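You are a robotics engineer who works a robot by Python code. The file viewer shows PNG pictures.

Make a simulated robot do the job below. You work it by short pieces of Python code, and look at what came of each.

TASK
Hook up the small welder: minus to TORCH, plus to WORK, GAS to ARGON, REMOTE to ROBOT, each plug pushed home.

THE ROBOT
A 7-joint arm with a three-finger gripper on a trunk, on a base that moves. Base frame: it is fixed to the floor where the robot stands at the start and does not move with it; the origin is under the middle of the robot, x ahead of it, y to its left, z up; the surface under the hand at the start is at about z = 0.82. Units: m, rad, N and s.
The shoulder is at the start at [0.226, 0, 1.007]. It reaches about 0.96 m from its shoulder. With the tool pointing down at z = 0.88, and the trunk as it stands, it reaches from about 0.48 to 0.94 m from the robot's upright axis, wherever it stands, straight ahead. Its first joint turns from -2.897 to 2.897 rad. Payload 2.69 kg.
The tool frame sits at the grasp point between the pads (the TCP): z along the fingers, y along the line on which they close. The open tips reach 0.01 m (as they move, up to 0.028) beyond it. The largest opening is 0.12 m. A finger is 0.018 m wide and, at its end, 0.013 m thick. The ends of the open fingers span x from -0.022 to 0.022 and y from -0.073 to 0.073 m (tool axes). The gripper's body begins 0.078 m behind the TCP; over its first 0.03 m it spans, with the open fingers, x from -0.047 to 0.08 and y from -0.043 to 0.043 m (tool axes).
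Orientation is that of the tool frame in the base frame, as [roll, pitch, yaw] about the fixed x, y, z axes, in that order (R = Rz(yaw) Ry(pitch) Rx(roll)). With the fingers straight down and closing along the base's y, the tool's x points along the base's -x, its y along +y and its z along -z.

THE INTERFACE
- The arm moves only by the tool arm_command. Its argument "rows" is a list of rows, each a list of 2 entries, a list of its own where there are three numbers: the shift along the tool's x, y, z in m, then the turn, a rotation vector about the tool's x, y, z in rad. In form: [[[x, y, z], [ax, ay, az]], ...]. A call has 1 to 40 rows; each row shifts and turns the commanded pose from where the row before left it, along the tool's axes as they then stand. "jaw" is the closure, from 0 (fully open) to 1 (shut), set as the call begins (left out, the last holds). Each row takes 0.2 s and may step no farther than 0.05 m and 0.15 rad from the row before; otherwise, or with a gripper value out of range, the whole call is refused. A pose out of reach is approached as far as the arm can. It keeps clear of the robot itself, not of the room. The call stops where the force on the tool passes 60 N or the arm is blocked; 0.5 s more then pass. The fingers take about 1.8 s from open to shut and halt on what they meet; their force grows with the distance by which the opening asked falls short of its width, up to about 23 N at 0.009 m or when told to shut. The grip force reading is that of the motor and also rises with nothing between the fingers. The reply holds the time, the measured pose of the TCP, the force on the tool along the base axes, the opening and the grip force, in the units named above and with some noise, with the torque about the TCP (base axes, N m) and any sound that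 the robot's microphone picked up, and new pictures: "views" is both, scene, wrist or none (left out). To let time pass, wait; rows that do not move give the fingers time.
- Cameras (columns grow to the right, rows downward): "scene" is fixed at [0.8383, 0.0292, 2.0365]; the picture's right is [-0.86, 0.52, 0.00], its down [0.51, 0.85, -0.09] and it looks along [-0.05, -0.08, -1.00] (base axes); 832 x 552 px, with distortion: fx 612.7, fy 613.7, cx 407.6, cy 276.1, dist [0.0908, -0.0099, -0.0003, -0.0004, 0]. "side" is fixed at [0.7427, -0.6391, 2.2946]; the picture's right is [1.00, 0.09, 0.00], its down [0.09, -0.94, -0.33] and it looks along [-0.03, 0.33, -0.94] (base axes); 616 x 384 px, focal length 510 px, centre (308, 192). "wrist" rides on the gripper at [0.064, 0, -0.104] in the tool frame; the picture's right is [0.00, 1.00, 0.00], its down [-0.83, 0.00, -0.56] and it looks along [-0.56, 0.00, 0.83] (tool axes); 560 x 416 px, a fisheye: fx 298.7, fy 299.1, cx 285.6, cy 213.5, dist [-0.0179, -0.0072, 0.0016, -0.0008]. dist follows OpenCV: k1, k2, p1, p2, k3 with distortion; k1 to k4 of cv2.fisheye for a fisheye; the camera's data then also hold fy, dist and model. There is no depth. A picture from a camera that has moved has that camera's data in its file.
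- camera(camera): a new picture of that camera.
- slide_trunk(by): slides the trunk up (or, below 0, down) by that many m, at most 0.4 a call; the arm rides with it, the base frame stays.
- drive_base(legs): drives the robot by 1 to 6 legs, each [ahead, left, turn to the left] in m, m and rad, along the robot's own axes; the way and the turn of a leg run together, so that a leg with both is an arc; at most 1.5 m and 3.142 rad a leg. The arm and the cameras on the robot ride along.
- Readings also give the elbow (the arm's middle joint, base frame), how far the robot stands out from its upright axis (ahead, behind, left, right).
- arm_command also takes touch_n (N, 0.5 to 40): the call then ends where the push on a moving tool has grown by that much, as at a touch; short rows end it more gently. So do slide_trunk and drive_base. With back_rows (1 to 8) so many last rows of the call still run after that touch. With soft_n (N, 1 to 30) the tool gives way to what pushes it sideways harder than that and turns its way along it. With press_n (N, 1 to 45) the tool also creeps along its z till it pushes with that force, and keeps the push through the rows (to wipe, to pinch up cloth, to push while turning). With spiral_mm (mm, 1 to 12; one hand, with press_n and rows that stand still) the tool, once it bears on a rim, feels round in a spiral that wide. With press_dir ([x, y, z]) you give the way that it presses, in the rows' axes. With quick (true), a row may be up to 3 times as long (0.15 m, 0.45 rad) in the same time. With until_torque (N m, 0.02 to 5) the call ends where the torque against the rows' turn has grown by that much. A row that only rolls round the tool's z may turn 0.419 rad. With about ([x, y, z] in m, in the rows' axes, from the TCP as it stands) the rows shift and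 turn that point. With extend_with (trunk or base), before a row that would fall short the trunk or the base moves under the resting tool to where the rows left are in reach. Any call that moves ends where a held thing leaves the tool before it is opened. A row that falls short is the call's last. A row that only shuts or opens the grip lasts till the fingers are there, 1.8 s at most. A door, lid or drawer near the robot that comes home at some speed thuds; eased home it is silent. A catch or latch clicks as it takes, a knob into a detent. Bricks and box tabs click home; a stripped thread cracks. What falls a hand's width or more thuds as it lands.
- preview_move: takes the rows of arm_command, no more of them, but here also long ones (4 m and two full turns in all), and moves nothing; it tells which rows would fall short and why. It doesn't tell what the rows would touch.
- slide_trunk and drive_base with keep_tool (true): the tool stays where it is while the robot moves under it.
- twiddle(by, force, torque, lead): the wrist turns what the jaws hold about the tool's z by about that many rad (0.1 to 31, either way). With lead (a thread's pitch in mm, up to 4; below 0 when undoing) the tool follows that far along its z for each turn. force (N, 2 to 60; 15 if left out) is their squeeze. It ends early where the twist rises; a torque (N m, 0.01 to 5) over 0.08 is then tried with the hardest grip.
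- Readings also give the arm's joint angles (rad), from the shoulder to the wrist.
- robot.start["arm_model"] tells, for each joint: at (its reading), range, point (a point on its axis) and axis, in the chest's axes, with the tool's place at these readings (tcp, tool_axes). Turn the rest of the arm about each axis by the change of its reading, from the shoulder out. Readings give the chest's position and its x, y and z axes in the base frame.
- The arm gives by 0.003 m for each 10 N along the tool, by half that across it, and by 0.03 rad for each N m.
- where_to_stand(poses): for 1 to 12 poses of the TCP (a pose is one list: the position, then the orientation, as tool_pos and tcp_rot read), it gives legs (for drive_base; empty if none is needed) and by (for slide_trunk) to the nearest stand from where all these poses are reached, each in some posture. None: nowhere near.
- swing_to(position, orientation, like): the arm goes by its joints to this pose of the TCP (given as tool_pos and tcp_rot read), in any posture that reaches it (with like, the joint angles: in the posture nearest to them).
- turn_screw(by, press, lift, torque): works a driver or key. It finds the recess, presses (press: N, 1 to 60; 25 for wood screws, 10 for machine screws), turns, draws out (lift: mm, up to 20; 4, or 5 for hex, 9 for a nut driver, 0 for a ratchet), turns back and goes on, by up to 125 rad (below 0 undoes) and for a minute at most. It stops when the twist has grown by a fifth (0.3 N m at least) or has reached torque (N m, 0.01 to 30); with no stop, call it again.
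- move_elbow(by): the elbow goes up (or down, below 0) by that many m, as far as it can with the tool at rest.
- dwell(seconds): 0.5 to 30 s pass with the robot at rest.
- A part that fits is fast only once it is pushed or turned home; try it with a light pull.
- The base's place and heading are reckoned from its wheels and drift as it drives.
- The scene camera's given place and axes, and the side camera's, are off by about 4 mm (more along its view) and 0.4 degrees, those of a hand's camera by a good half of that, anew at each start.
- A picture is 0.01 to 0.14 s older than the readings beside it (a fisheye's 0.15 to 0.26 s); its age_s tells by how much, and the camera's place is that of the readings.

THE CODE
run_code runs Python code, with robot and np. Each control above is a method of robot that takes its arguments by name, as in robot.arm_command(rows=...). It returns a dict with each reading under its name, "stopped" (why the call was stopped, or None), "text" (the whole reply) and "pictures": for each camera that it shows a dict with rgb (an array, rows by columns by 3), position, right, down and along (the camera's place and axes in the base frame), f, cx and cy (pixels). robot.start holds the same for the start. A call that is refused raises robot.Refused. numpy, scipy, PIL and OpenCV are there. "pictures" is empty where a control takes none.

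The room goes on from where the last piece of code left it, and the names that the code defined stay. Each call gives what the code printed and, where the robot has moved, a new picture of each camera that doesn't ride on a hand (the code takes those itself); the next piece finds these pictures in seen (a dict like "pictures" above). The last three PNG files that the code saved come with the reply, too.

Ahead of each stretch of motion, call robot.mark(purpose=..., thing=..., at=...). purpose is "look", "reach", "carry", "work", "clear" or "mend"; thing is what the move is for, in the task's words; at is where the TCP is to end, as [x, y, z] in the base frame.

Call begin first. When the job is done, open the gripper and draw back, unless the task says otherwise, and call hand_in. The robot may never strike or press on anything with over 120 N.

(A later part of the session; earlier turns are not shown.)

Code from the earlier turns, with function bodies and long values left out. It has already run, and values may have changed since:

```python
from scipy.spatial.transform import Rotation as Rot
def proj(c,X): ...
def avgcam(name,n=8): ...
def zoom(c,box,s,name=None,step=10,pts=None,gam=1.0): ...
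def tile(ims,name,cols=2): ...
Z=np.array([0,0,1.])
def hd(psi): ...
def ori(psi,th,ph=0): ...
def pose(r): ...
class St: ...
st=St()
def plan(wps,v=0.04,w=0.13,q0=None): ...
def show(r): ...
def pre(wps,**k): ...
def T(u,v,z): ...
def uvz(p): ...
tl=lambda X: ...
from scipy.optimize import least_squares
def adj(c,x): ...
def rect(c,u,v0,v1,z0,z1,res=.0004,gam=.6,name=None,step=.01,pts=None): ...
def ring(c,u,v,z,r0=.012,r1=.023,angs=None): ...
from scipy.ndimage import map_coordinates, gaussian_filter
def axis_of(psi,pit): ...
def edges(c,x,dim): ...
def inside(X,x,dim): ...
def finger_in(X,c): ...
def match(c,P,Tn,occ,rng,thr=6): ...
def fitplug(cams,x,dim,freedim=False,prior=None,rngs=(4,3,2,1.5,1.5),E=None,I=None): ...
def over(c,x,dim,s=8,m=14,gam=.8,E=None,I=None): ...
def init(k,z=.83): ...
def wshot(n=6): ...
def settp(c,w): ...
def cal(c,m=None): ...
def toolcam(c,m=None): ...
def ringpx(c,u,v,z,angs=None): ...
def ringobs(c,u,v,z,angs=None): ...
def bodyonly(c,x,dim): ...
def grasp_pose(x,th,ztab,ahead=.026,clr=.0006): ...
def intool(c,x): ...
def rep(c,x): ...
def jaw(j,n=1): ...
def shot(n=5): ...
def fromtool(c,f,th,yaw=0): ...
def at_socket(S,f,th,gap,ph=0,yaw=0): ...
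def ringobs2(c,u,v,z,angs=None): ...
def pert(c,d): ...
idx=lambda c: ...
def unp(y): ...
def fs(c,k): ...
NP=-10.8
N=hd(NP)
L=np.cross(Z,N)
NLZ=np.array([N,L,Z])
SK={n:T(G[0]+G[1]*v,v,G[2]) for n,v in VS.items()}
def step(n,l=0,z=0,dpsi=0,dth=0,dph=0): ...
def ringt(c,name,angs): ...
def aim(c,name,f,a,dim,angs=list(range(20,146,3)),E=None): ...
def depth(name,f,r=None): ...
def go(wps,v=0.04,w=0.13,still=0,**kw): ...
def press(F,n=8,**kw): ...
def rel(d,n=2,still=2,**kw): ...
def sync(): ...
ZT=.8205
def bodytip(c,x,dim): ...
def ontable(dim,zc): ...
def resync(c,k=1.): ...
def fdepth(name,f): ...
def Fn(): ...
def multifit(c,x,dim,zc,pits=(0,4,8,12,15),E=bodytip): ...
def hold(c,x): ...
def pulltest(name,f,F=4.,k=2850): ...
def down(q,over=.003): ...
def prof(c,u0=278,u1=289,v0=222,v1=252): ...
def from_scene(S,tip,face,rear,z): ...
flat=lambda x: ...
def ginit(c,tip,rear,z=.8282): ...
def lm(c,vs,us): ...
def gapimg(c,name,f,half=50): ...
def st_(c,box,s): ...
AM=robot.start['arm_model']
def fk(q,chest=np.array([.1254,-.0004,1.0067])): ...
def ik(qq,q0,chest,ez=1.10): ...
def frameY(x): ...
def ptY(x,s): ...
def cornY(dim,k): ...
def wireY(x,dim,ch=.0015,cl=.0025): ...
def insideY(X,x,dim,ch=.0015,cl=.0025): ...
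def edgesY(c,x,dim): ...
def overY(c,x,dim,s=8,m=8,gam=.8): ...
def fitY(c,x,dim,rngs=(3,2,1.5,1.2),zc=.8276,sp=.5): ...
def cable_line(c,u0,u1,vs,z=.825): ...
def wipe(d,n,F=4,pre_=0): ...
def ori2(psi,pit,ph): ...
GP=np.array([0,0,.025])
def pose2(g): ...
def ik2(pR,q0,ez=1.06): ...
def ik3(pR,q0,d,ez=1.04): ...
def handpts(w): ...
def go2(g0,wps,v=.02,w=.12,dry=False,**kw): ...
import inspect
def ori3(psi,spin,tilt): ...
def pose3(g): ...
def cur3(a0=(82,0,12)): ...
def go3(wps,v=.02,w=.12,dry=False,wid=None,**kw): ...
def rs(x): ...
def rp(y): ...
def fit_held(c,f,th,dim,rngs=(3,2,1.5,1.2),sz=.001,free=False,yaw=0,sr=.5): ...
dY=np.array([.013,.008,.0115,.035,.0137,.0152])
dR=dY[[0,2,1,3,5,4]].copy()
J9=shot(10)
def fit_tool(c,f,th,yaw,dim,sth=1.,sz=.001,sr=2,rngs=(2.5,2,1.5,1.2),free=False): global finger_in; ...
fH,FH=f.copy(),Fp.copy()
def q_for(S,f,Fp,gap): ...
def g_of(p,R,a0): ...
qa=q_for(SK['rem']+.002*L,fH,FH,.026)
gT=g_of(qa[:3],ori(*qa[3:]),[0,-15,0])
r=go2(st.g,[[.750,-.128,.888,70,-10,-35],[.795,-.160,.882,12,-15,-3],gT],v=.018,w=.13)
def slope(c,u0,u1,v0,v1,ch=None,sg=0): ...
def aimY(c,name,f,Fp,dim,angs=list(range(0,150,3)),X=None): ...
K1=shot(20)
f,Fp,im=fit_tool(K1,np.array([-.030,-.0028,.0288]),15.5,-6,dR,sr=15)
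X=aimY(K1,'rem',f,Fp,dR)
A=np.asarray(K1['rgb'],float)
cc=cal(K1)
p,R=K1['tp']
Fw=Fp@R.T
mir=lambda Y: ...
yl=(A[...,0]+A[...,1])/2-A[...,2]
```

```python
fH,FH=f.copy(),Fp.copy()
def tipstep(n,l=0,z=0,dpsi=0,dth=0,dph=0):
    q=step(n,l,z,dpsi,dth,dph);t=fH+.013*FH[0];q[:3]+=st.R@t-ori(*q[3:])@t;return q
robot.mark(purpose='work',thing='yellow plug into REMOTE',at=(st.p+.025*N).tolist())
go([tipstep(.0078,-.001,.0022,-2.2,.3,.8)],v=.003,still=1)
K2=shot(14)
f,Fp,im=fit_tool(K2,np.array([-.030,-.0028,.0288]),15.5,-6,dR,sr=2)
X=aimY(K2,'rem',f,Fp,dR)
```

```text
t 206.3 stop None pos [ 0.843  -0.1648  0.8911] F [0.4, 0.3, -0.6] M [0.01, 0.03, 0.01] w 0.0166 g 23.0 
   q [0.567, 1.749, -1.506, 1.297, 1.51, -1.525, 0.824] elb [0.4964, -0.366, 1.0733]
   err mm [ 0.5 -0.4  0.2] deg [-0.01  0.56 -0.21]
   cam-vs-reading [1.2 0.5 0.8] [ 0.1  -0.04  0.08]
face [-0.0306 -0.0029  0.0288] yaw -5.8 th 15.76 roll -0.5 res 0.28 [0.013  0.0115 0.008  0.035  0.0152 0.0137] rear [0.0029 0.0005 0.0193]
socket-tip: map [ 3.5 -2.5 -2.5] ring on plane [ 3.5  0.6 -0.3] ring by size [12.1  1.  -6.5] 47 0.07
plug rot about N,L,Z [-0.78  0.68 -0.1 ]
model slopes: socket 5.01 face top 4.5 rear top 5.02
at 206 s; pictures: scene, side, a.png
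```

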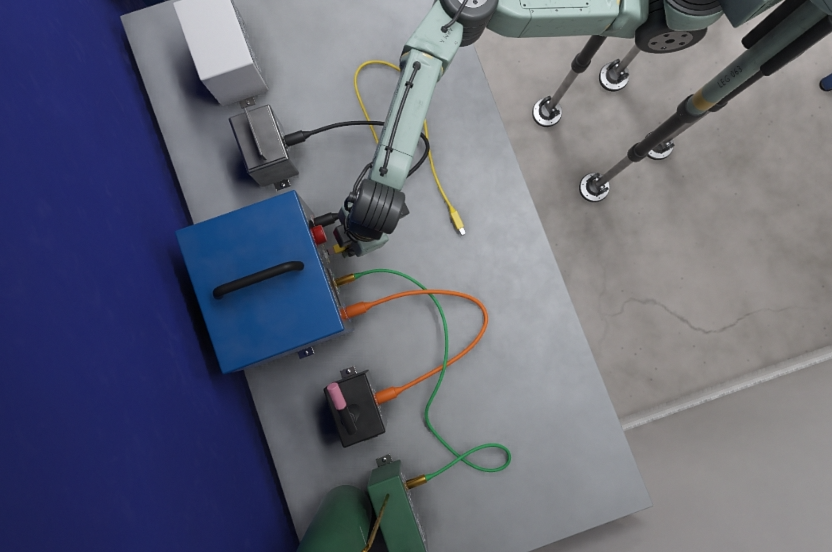

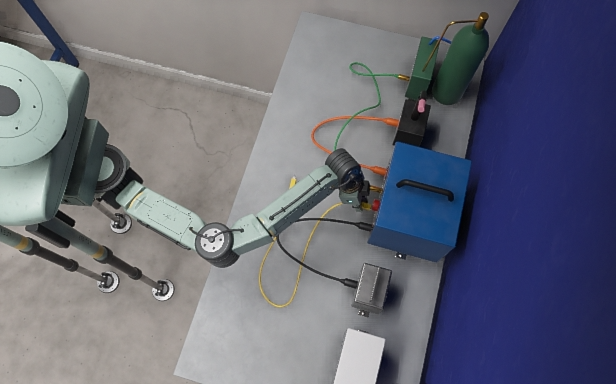

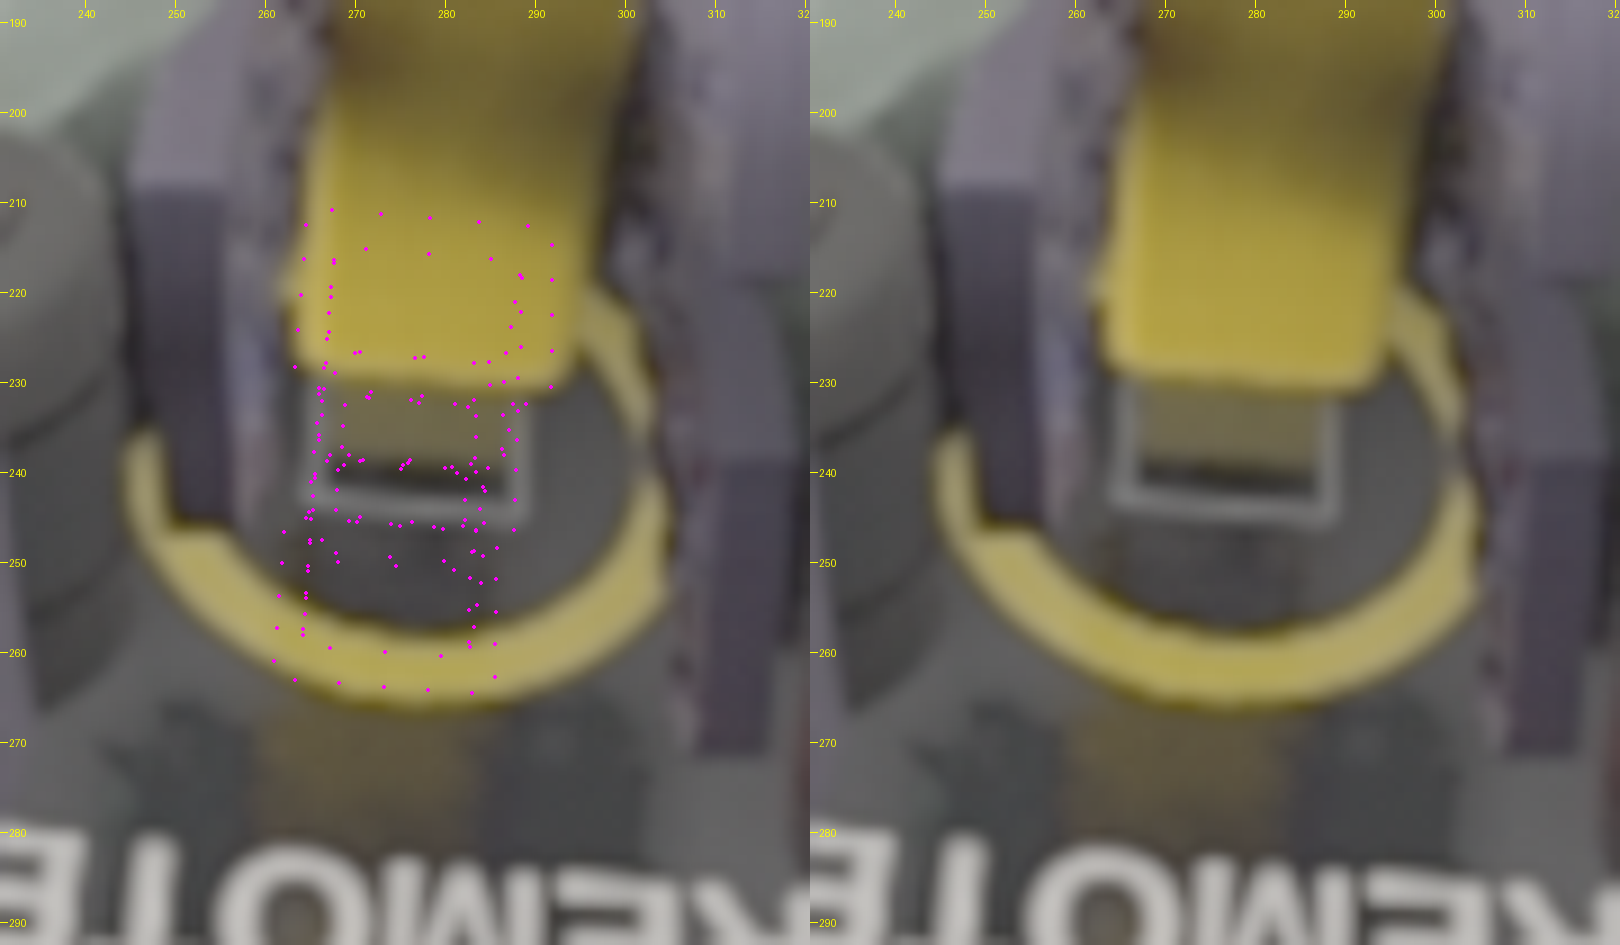

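```python
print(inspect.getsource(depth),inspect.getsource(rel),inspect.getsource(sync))
robot.mark(purpose='work',thing='yellow plug into REMOTE',at=(st.p+.0165*N).tolist())
go([step(.003,.0005,-.0007),step(.0185,.0005,-.0007)],v=.0025,touch_n=7)
depth('rem',fH)
K3=shot(10)
f,Fp,im=fit_tool(K3,np.array([-.030,-.0028,.0288]),15.5,-6,dR,sr=2)
tile([zoom(K3,(230,150,330,270),8,gam=.45),im],'a.png')
```

```text
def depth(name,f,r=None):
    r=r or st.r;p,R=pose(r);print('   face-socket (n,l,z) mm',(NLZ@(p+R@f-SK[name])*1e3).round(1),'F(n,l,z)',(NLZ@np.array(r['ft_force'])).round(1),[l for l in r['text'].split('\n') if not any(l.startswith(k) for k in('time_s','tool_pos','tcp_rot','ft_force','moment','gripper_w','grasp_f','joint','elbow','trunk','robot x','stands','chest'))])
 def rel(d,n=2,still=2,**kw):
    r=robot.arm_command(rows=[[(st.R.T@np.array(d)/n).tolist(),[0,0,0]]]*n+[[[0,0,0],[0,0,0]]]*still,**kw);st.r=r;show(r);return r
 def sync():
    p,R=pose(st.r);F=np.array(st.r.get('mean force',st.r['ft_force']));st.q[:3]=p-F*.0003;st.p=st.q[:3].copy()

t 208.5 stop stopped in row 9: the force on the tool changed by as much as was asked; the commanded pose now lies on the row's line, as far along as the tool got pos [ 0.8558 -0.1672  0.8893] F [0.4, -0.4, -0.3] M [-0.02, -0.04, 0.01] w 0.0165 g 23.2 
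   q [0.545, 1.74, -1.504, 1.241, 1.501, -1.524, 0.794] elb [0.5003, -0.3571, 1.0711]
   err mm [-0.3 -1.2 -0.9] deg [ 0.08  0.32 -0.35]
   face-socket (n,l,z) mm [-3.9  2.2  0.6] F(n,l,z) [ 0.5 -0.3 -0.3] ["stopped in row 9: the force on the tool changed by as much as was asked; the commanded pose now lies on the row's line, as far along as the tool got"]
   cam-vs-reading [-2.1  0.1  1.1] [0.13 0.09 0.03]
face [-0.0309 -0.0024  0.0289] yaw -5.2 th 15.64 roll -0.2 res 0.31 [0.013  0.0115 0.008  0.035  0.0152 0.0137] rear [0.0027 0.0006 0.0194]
at 208 s; pictures: scene, side, a.png
```

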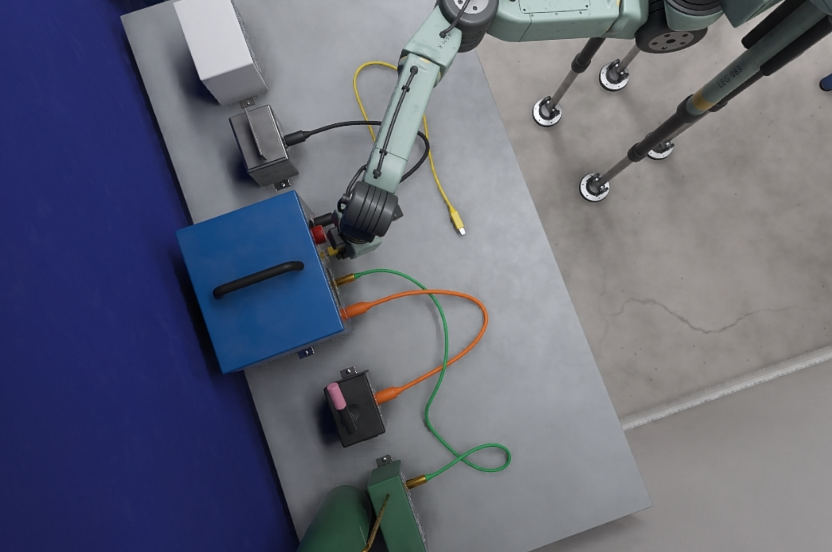

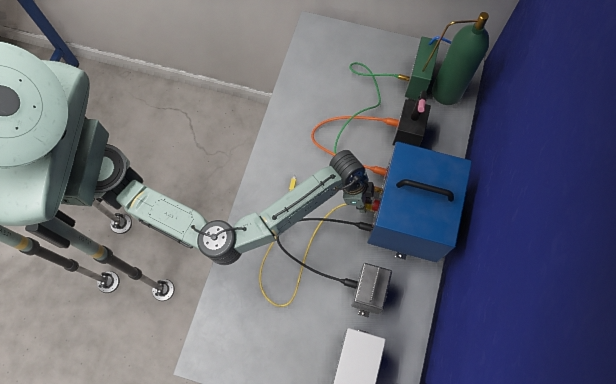

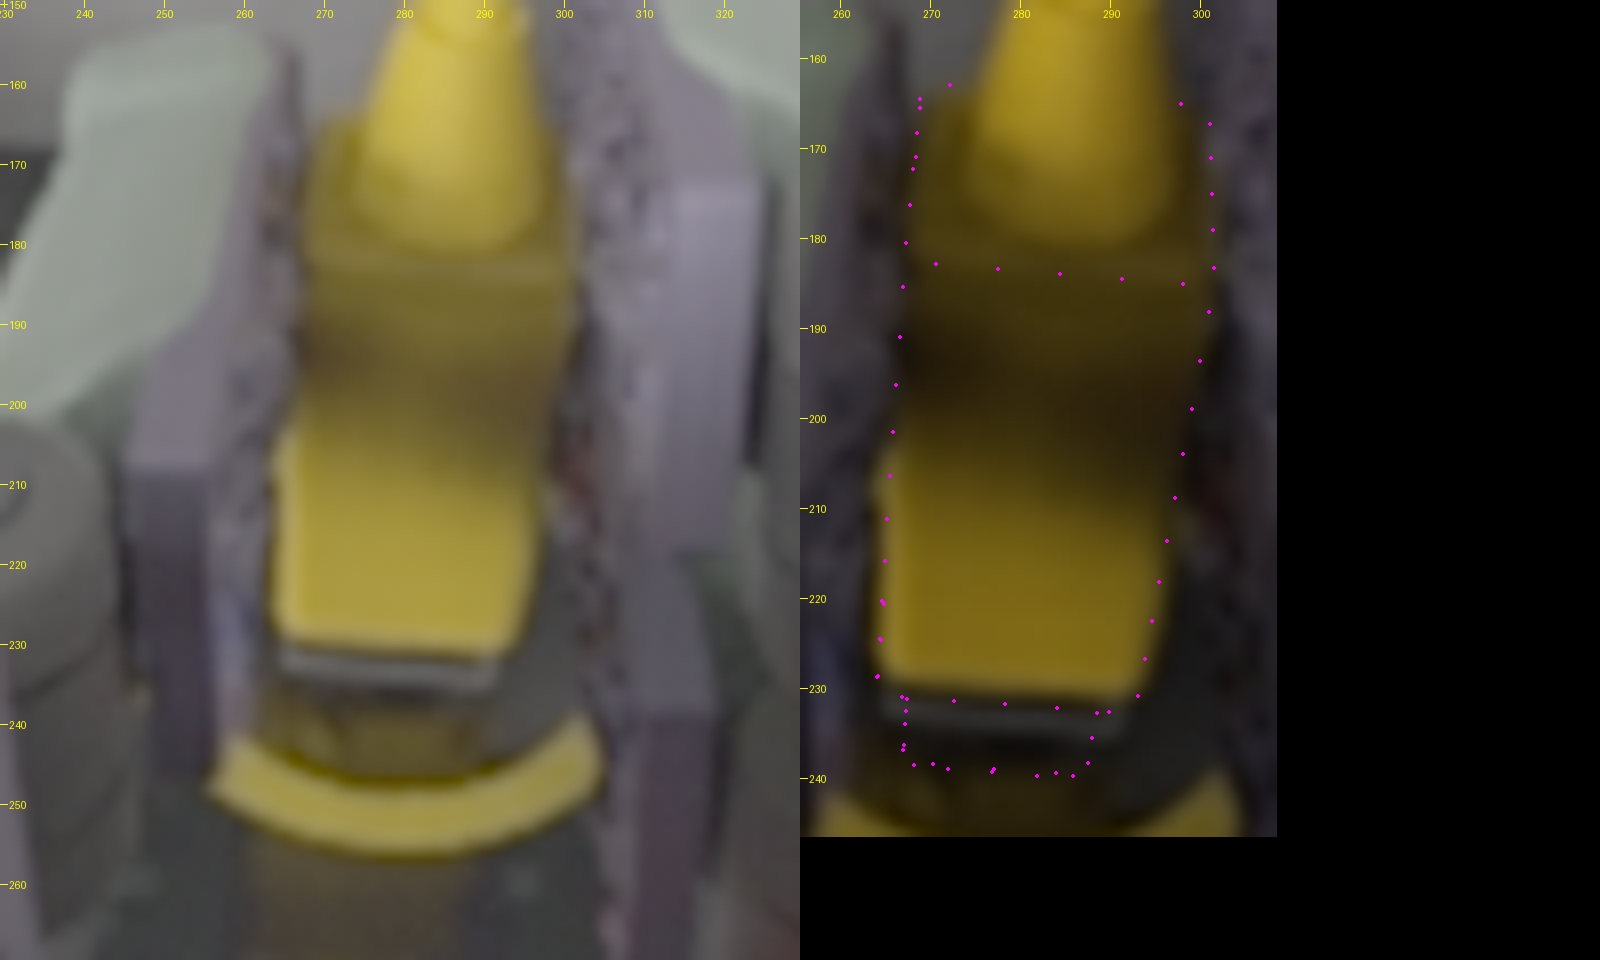

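```python
fH=np.array([-.0295,-.0024,.0288])
robot.mark(purpose='work',thing='yellow plug into REMOTE',at=(st.p+.005*N).tolist())
press(20,8);depth('rem',fH)
K4=shot(10)
f,Fp,im=fit_tool(K4,np.array([-.030,-.0024,.0288]),15.5,-5,dR,sr=2)
tile([zoom(K4,(230,150,330,270),8,gam=.45),im],'a.png')
```

```text
t 210.2 stop None pos [ 0.8593 -0.1681  0.8906] F [-20.7, 0.5, -0.4] M [-0.03, 0.47, -0.19] w 0.0165 g 23.0 
   q [0.511, 1.737, -1.504, 1.175, 1.508, -1.545, 0.761] elb [0.5024, -0.3517, 1.0689]
   face-socket (n,l,z) mm [-1.9  1.9  0.8] F(n,l,z) [-20.4  -3.4  -0.4] ['mean force: [-13.6, -0.9, -0.2]', 'heard: snap']
   cam-vs-reading [0.6 1.1 0.9] [ 0.16 -0.    0.03]
face [-0.0297 -0.0024  0.0288] yaw -5.06 th 15.49 roll -0.2 res 0.23 [0.013  0.0115 0.008  0.035  0.0152 0.0137] rear [0.0039 0.0006 0.0195]
at 210 s; pictures: scene, side, a.png
```

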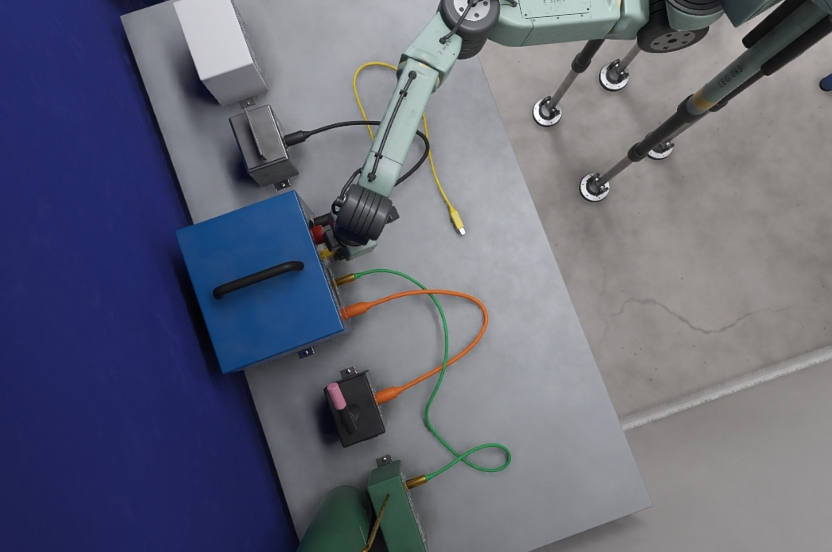

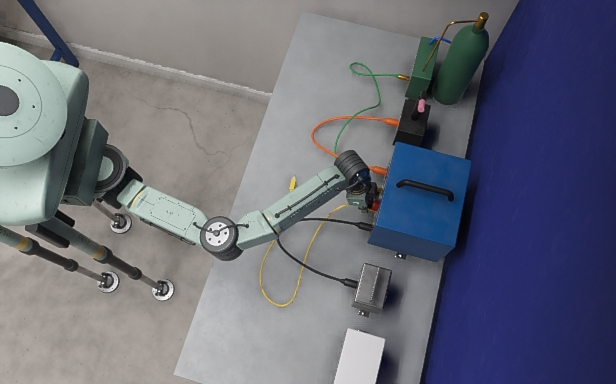

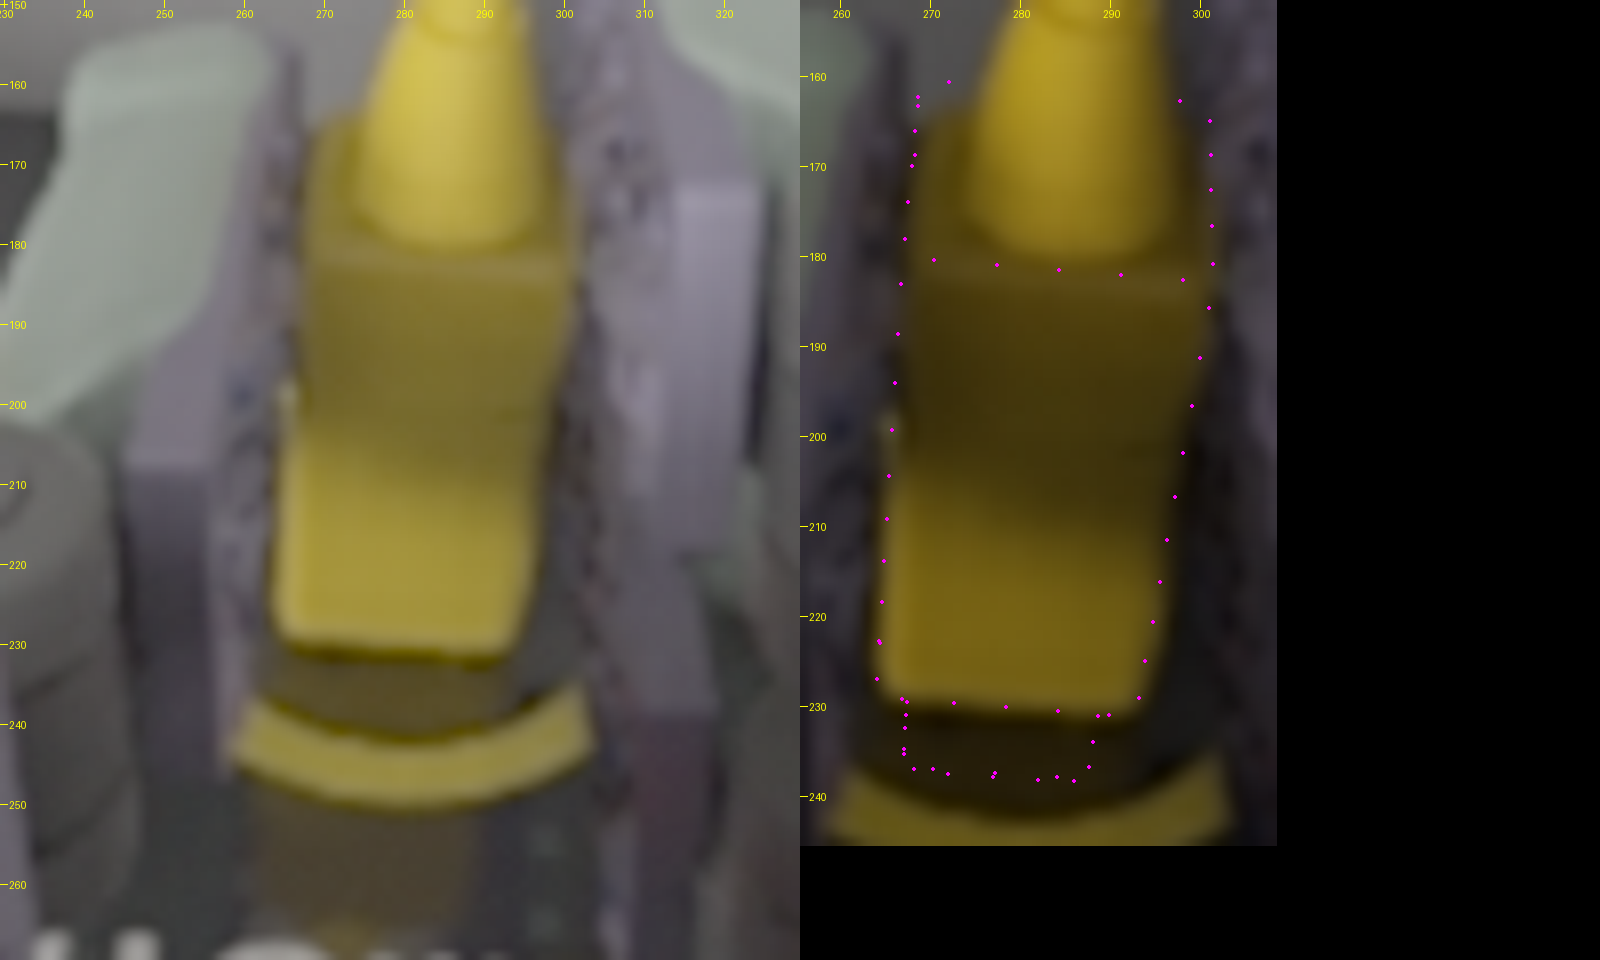

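```python
robot.mark(purpose='work',thing='yellow plug in REMOTE',at=st.p.tolist())
pulltest('rem',fH,4,2800)
K5=shot(8)
tile([zoom(K4,(230,150,330,270),8,gam=.45),zoom(K5,(230,150,330,270),8,gam=.45)],'a.png')
RG=np.array(AM['range'])
def ikb(pR,q0,ez=1.09,wz=.02):
    ch=np.array(st.r['chest position'])
    def res(q):
        p,R,pts=fk(q,ch);return np.r_[p-pR[0],.3*Rot.from_matrix(R@pR[1].T).as_rotvec(),wz*(pts[3,2]-ez),1e-4*(q-q0)]
    o=least_squares(res,q0,bounds=(RG[:,0]+.04,RG[:,1]-.04));return o.x.round(2),round(np.abs(o.fun[:6]).max()*1e3,1),fk(o.x,ch)[2][3].round(2)
qr0=np.array([0.538, 1.852, -2.138, 2.381, -0.038, -1.913, 0.005])
for xx_,yy,ps in[(.65,-.10,80),(.656,-.07,80),(.662,-.04,80),(.67,-.07,76),(.68,-.07,74),(.68,-.10,74),(.67,-.07,82),(.68,-.08,82),(.69,-.09,82)]:
    print(xx_,yy,ps,ikb(pose3([xx_,yy,ZT+.074,ps,35,-2]),qr0))
S2=avgcam('scene',8);zoom(S2,(330,40,530,280),5,'b.png',step=20)
```

```text
t 211.5 stop None pos [ 0.8596 -0.1677  0.8899] F [4.6, -1.8, -2.5] M [0.01, -0.02, -0.11] w 0.0165 g 23.2 
   q [0.536, 1.733, -1.496, 1.218, 1.492, -1.525, 0.78] elb [0.503, -0.3599, 1.0664]
   face-socket (n,l,z) mm [-1.3  2.9  0.9] F(n,l,z) [ 4.9 -0.9 -2.5] ['mean force: [4.3, -1.86, -1.59]']
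   cam-vs-reading [-0.7 -0.8  0.3] [ 0.02  0.11 -0.14]
0.65 -0.1 80 (array([ 0.76,  1.22, -1.93,  2.51, -0.56, -1.97, -0.71]), np.float64(0.2), array([ 0.44, -0.41,  0.87]))
0.656 -0.07 80 (array([ 0.67,  1.13, -1.87,  2.45, -0.6 , -1.97, -0.8 ]), np.float64(0.2), array([ 0.45, -0.38,  0.85]))
0.662 -0.04 80 (array([ 0.57,  1.07, -1.8 ,  2.38, -0.64, -1.97, -0.85]), np.float64(0.2), array([ 0.46, -0.35,  0.83]))
0.67 -0.07 76 (array([ 0.15,  2.12, -2.32,  2.37,  0.5 , -1.97,  0.41]), np.float64(14.4), array([ 0.5 , -0.23,  1.18]))
0.68 -0.07 74 (array([ 0.11,  2.12, -2.34,  2.32,  0.55, -1.97,  0.42]), np.float64(12.4), array([ 0.5 , -0.22,  1.18]))
0.68 -0.1 74 (array([ 0.22,  2.12, -2.32,  2.38,  0.46, -1.97,  0.4 ]), np.float64(11.3), array([ 0.5 , -0.25,  1.18]))
0.67 -0.07 82 (array([ 0.65,  1.3 , -1.9 ,  2.44, -0.46, -1.97, -0.62]), np.float64(0.2), array([ 0.47, -0.39,  0.9 ]))
0.68 -0.08 82 (array([ 0.65,  1.42, -1.94,  2.43, -0.36, -1.97, -0.49]), np.float64(0.2), array([ 0.48, -0.4 ,  0.94]))
0.69 -0.09 82 (array([ 0.63,  1.58, -1.99,  2.42, -0.24, -1.97, -0.32]), np.float64(0.2), array([ 0.49, -0.39,  1.  ]))
at 212 s; pictures: scene, side, a.png, b.png
```

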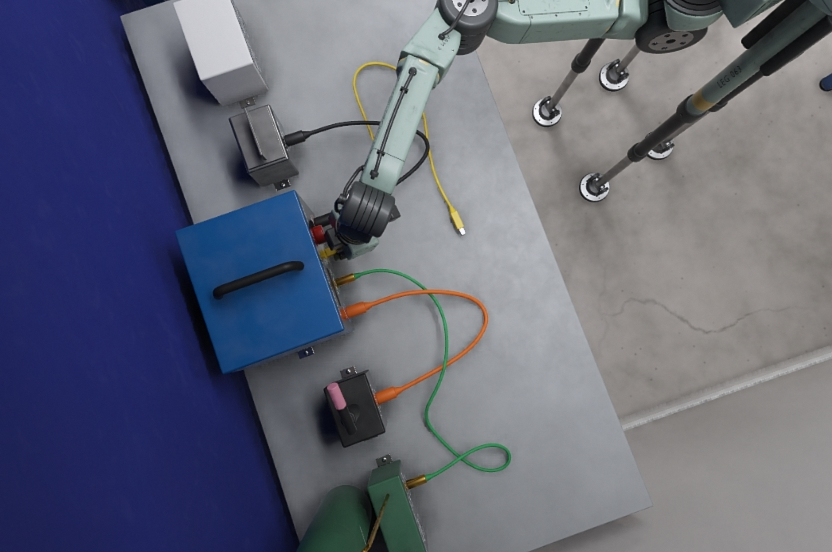

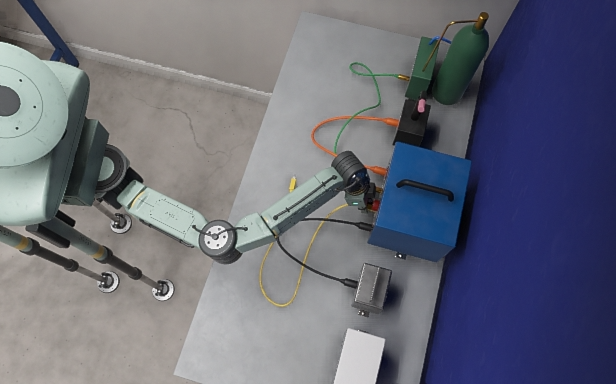

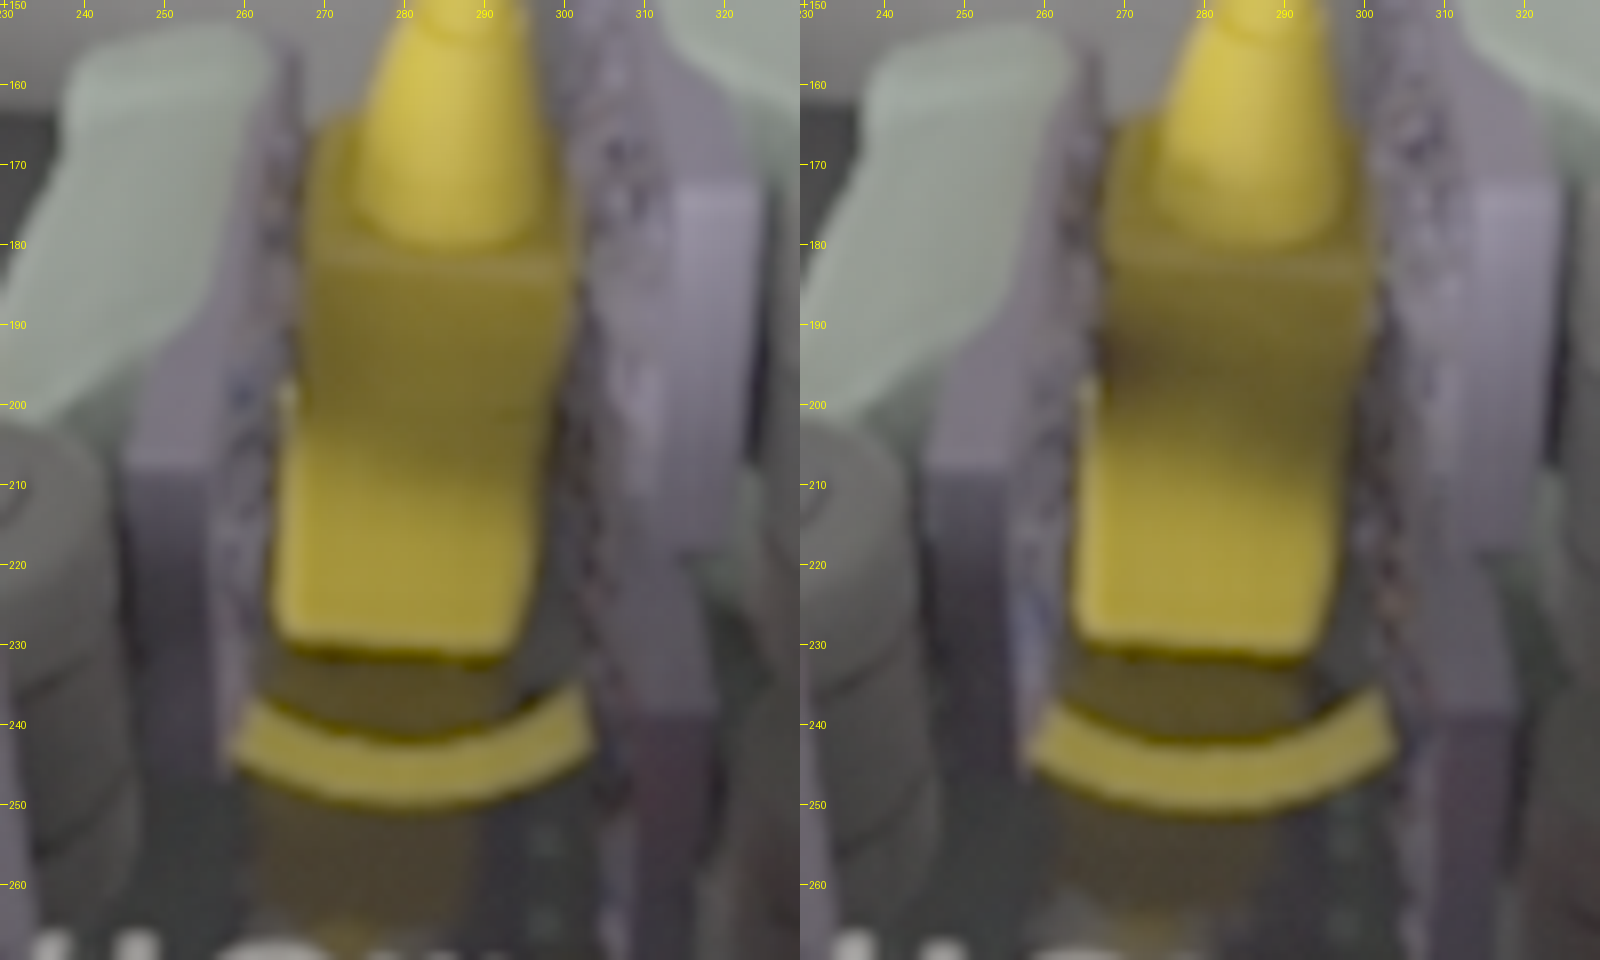

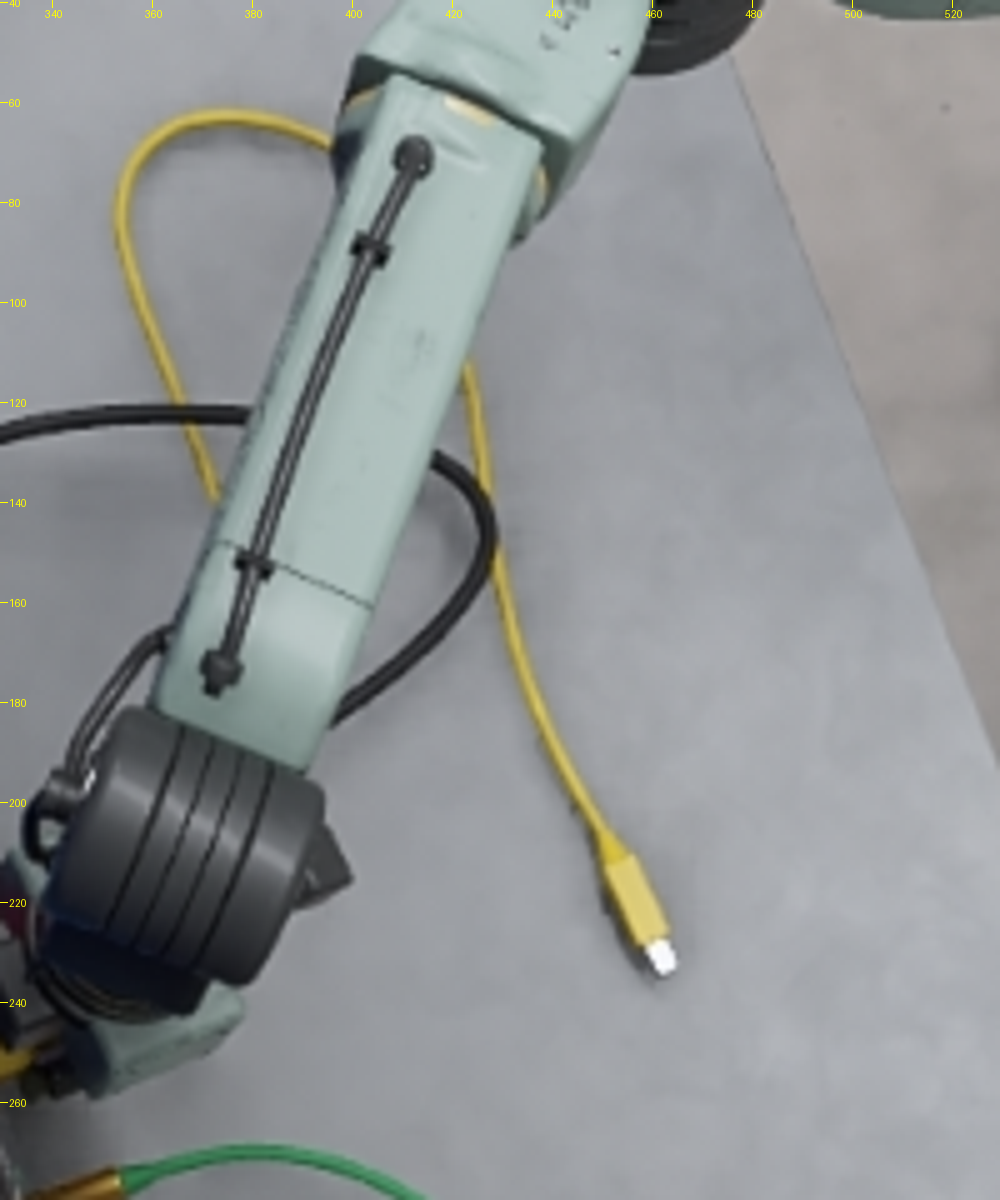

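```python
sync()
robot.mark(purpose='clear',thing='yellow plug in REMOTE',at=step(-.03,0,.035)[:3].tolist())
jaw(.75)
go([step(-.008,0,.022),step(-.03,0,.035,8,-3,1.8)],v=.025)
robot.mark(purpose='reach',thing='yellow ROBOT plug',at=[.642,-.118,.8485])
b0=np.array(st.r['robot x, y, heading'])
r=robot.drive_base(legs=[[-.075,0,0]]);st.r=r;show(r);b1=np.array(r['robot x, y, heading']);print(b0,b1)
print('pred',st.q[:3]+np.r_[(b1-b0)[:2],0],'meas',pose(r)[0])
st.q[:3]+=np.r_[(b1-b0)[:2],0];st.p=st.q[:3].copy()
x2=np.array([.6447,-.0886,.8281,85,0,0]);Gp=x2[:3]-.028*hd(85)
go([[.69,-.135,.905,55,3,0],[Gp[0],Gp[1],.873,85,0,0]],v=.03,w=.135,still=1)
L1=shot(8)
x=fitY(L1,x2,dY,rngs=(7,5,3,2,1.5),zc=.8281);print(intool(L1,x))
tile([zoom(L1,(130,20,430,320),3,step=40),overY(cal(L1),x,dY)],'a.png')
```

```text
t 212.7 stop None pos [ 0.859  -0.1669  0.8901] F [-0.4, 0.2, 0.6] M [-0.03, 0.03, 0.0] w 0.0301 g 0.2 
   q [0.536, 1.731, -1.496, 1.222, 1.491, -1.525, 0.782] elb [0.503, -0.3599, 1.0664]
t 214.0 stop None pos [ 0.829  -0.1617  0.926 ] F [0.6, 0.2, -0.3] M [-0.02, 0.0, 0.0] w 0.0301 g 0.1 
   q [0.583, 1.752, -1.408, 1.279, 1.571, -1.604, 0.663] elb [0.4922, -0.3724, 1.0768]
   err mm [ 0.2 -0.2  0.6] deg [ 0.31  0.16 -0.17]
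t 215.4 stop None pos [ 0.7553 -0.1624  0.9247] F [0.2, 0.1, 0.4] M [-0.01, 0.05, 0.01] w 0.0301 g 0.0 
   q [0.583, 1.752, -1.41, 1.279, 1.573, -1.606, 0.665] elb [0.4226, -0.3726, 1.0784]
[-0.0502 -0.2026  0.001 ] [-0.1204 -0.2015 -0.003 ]
pred [ 0.7586 -0.1604  0.9254] meas [ 0.7553 -0.1624  0.9247]
t 218.5 stop None pos [ 0.6395 -0.1171  0.8745] F [0.4, -0.1, 0.1] M [0.02, -0.01, 0.01] w 0.0301 g 0.1 
   q [0.635, 1.649, -1.386, 1.604, 1.663, -1.751, -0.492] elb [0.413, -0.3886, 1.0409]
   err mm [-2.8 -0.6  1.5] deg [ 0.31  0.29 -0.51]
   cam-vs-reading [-1.7  1.6 -1. ] [-0.13 -0.04  0.02]
[ 0.6461 -0.0884  0.8282 82.6234  0.1044  0.006 ] 0.21
(array([-0.0283, -0.005 ,  0.0459]), array([-0.9995, -0.0328,  0.0019]))
at 219 s; pictures: scene, side, a.png
```

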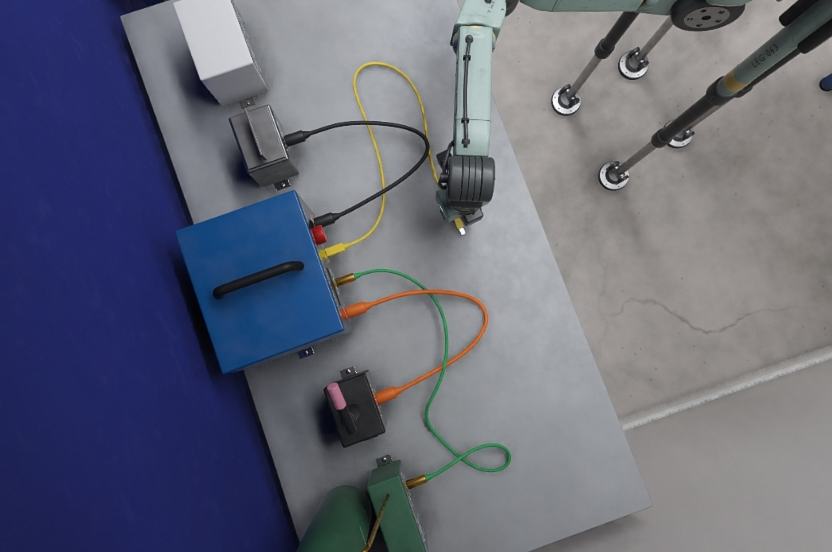

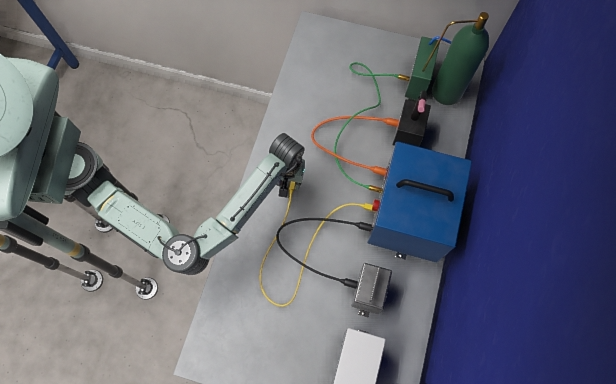

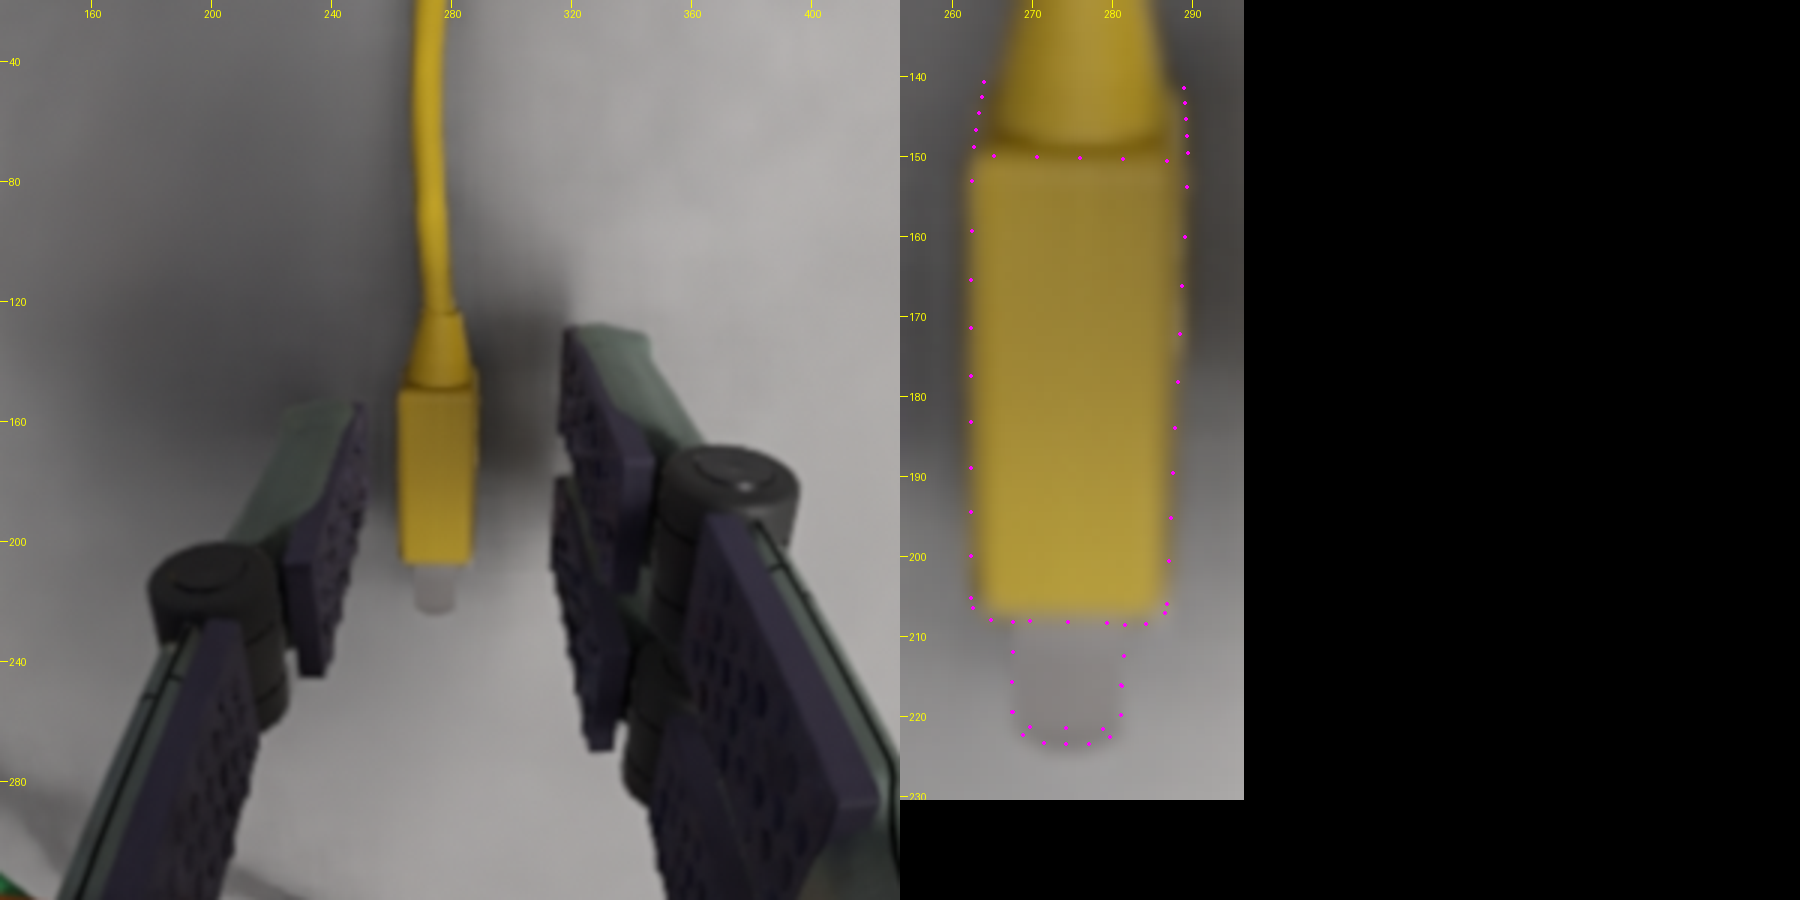

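```python
st.q[:3]=L1['tp'][0];st.q[3]-=.4;st.p=st.q[:3].copy();st.R=ori(*st.q[3:])
gB=[.648,-.108,ZT+.074,81,38,-3]
print(ikb(pose3(gB),qr0))
Gp=x[:3]-.029*hd(x[3]);q=np.r_[Gp[0],Gp[1],.8483,x[3],0,0]
robot.mark(purpose='reach',thing='yellow ROBOT plug',at=q[:3].tolist())
go([q+[0,0,.016,0,0,0],q+[0,0,.0035,0,0,0]],v=.012,w=.09)
go([q-[0,0,.003,0,0,0]],v=.002,touch_n=2.5)
jaw(1)
L2=shot();f,a,im=fit_held(L2,np.array([-.029,0,.0208]),0,dY,sz=.001)
st.g3=np.r_[st.p+st.R@GP,st.q[3],0,90]
robot.mark(purpose='work',thing='yellow ROBOT plug',at=pose3(gB)[0].tolist())
r=go3([[.645,-.113,ZT+.040,82,6,48],gB],v=.02,w=.135)
L3=shot();fit_held(L3,f,0,dY,sz=.001);S2=avgcam('scene',8)
tile([zoom(L2,(180,0,440,330),3.4,step=40),zoom(L3,(180,0,440,330),3.4,step=40)],'a.png')
zoom(S2,(330,40,530,280),5,'b.png',step=20)
```

```text
(array([ 0.54,  1.86, -2.14,  2.35, -0.03, -1.91, -0.04]), np.float64(0.0), array([ 0.42, -0.36,  1.09]))
t 219.6 stop None pos [ 0.6423 -0.117   0.8515] F [-0.9, -0.6, -0.1] M [0.03, 0.0, -0.01] w 0.0301 g 0.1 
   q [0.639, 1.627, -1.424, 1.604, 1.639, -1.714, -0.469] elb [0.4171, -0.3922, 1.0325]
   err mm [-0.   0.1 -0.3] deg [0.16 0.36 0.2 ]
t 221.2 stop stopped in row 5: the force on the tool changed by as much as was asked; the commanded pose now lies on the row's line, as far along as the tool got pos [ 0.6422 -0.1162  0.8484] F [0.2, -0.1, 0.4] M [0.0, -0.01, 0.02] w 0.0301 g 0.0 
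   q [0.641, 1.621, -1.428, 1.607, 1.632, -1.712, -0.469] elb [0.4136, -0.3953, 1.0317]
   err mm [-0.1  0.9 -0. ] deg [0.16 0.36 0.2 ]
t 222.0 stop None pos [ 0.6426 -0.1169  0.8484] F [0.2, -0.5, -0.3] M [-0.02, 0.01, 0.0] w 0.0142 g 22.9 
   q [0.639, 1.62, -1.428, 1.604, 1.632, -1.712, -0.473] elb [0.4136, -0.3953, 1.0317]
   cam-vs-reading [-0.1 -0.4  1.1] [ 0.15 -0.07 -0.01]
held: face [-0.0297  0.0003  0.0209] yaw -1.26 th -0.05 roll -0.0 res 0.12 [0.013  0.008  0.0115 0.035  0.0137 0.0152]
tips [ 1.  6. 10. 14. 18. 22. 25. 28. 31. 34. 36. 39. 42. 44. 45.] 
knuckle [55. 58. 59. 60. 60. 58. 56. 53. 50. 47. 43. 40. 37. 35. 34.] 
body [106. 106. 105. 101.  95.  88.  80.  71.  62.  52.  43.  35.  27.  20.  16.]
every row is in reach
t 225.3 stop None pos [ 0.6233 -0.1028  0.8935] F [0.3, 0.1, -0.1] M [-0.02, -0.03, 0.04] w 0.0142 g 23.2 
   q [0.538, 1.857, -2.14, 2.351, -0.017, -1.908, -0.037] elb [0.4195, -0.3579, 1.0914]
   err [-0.   1.3  0.3]
   cam-vs-reading [ 1.1 -0.5 -0.5] [-0.04  0.11 -0.15]
held: face [-0.0305 -0.0001  0.021 ] yaw -1.71 th -5.43 roll 0.0 res 0.17 [0.013  0.008  0.0115 0.035  0.0137 0.0152]
at 225 s; pictures: scene, side, a.png, b.png
```

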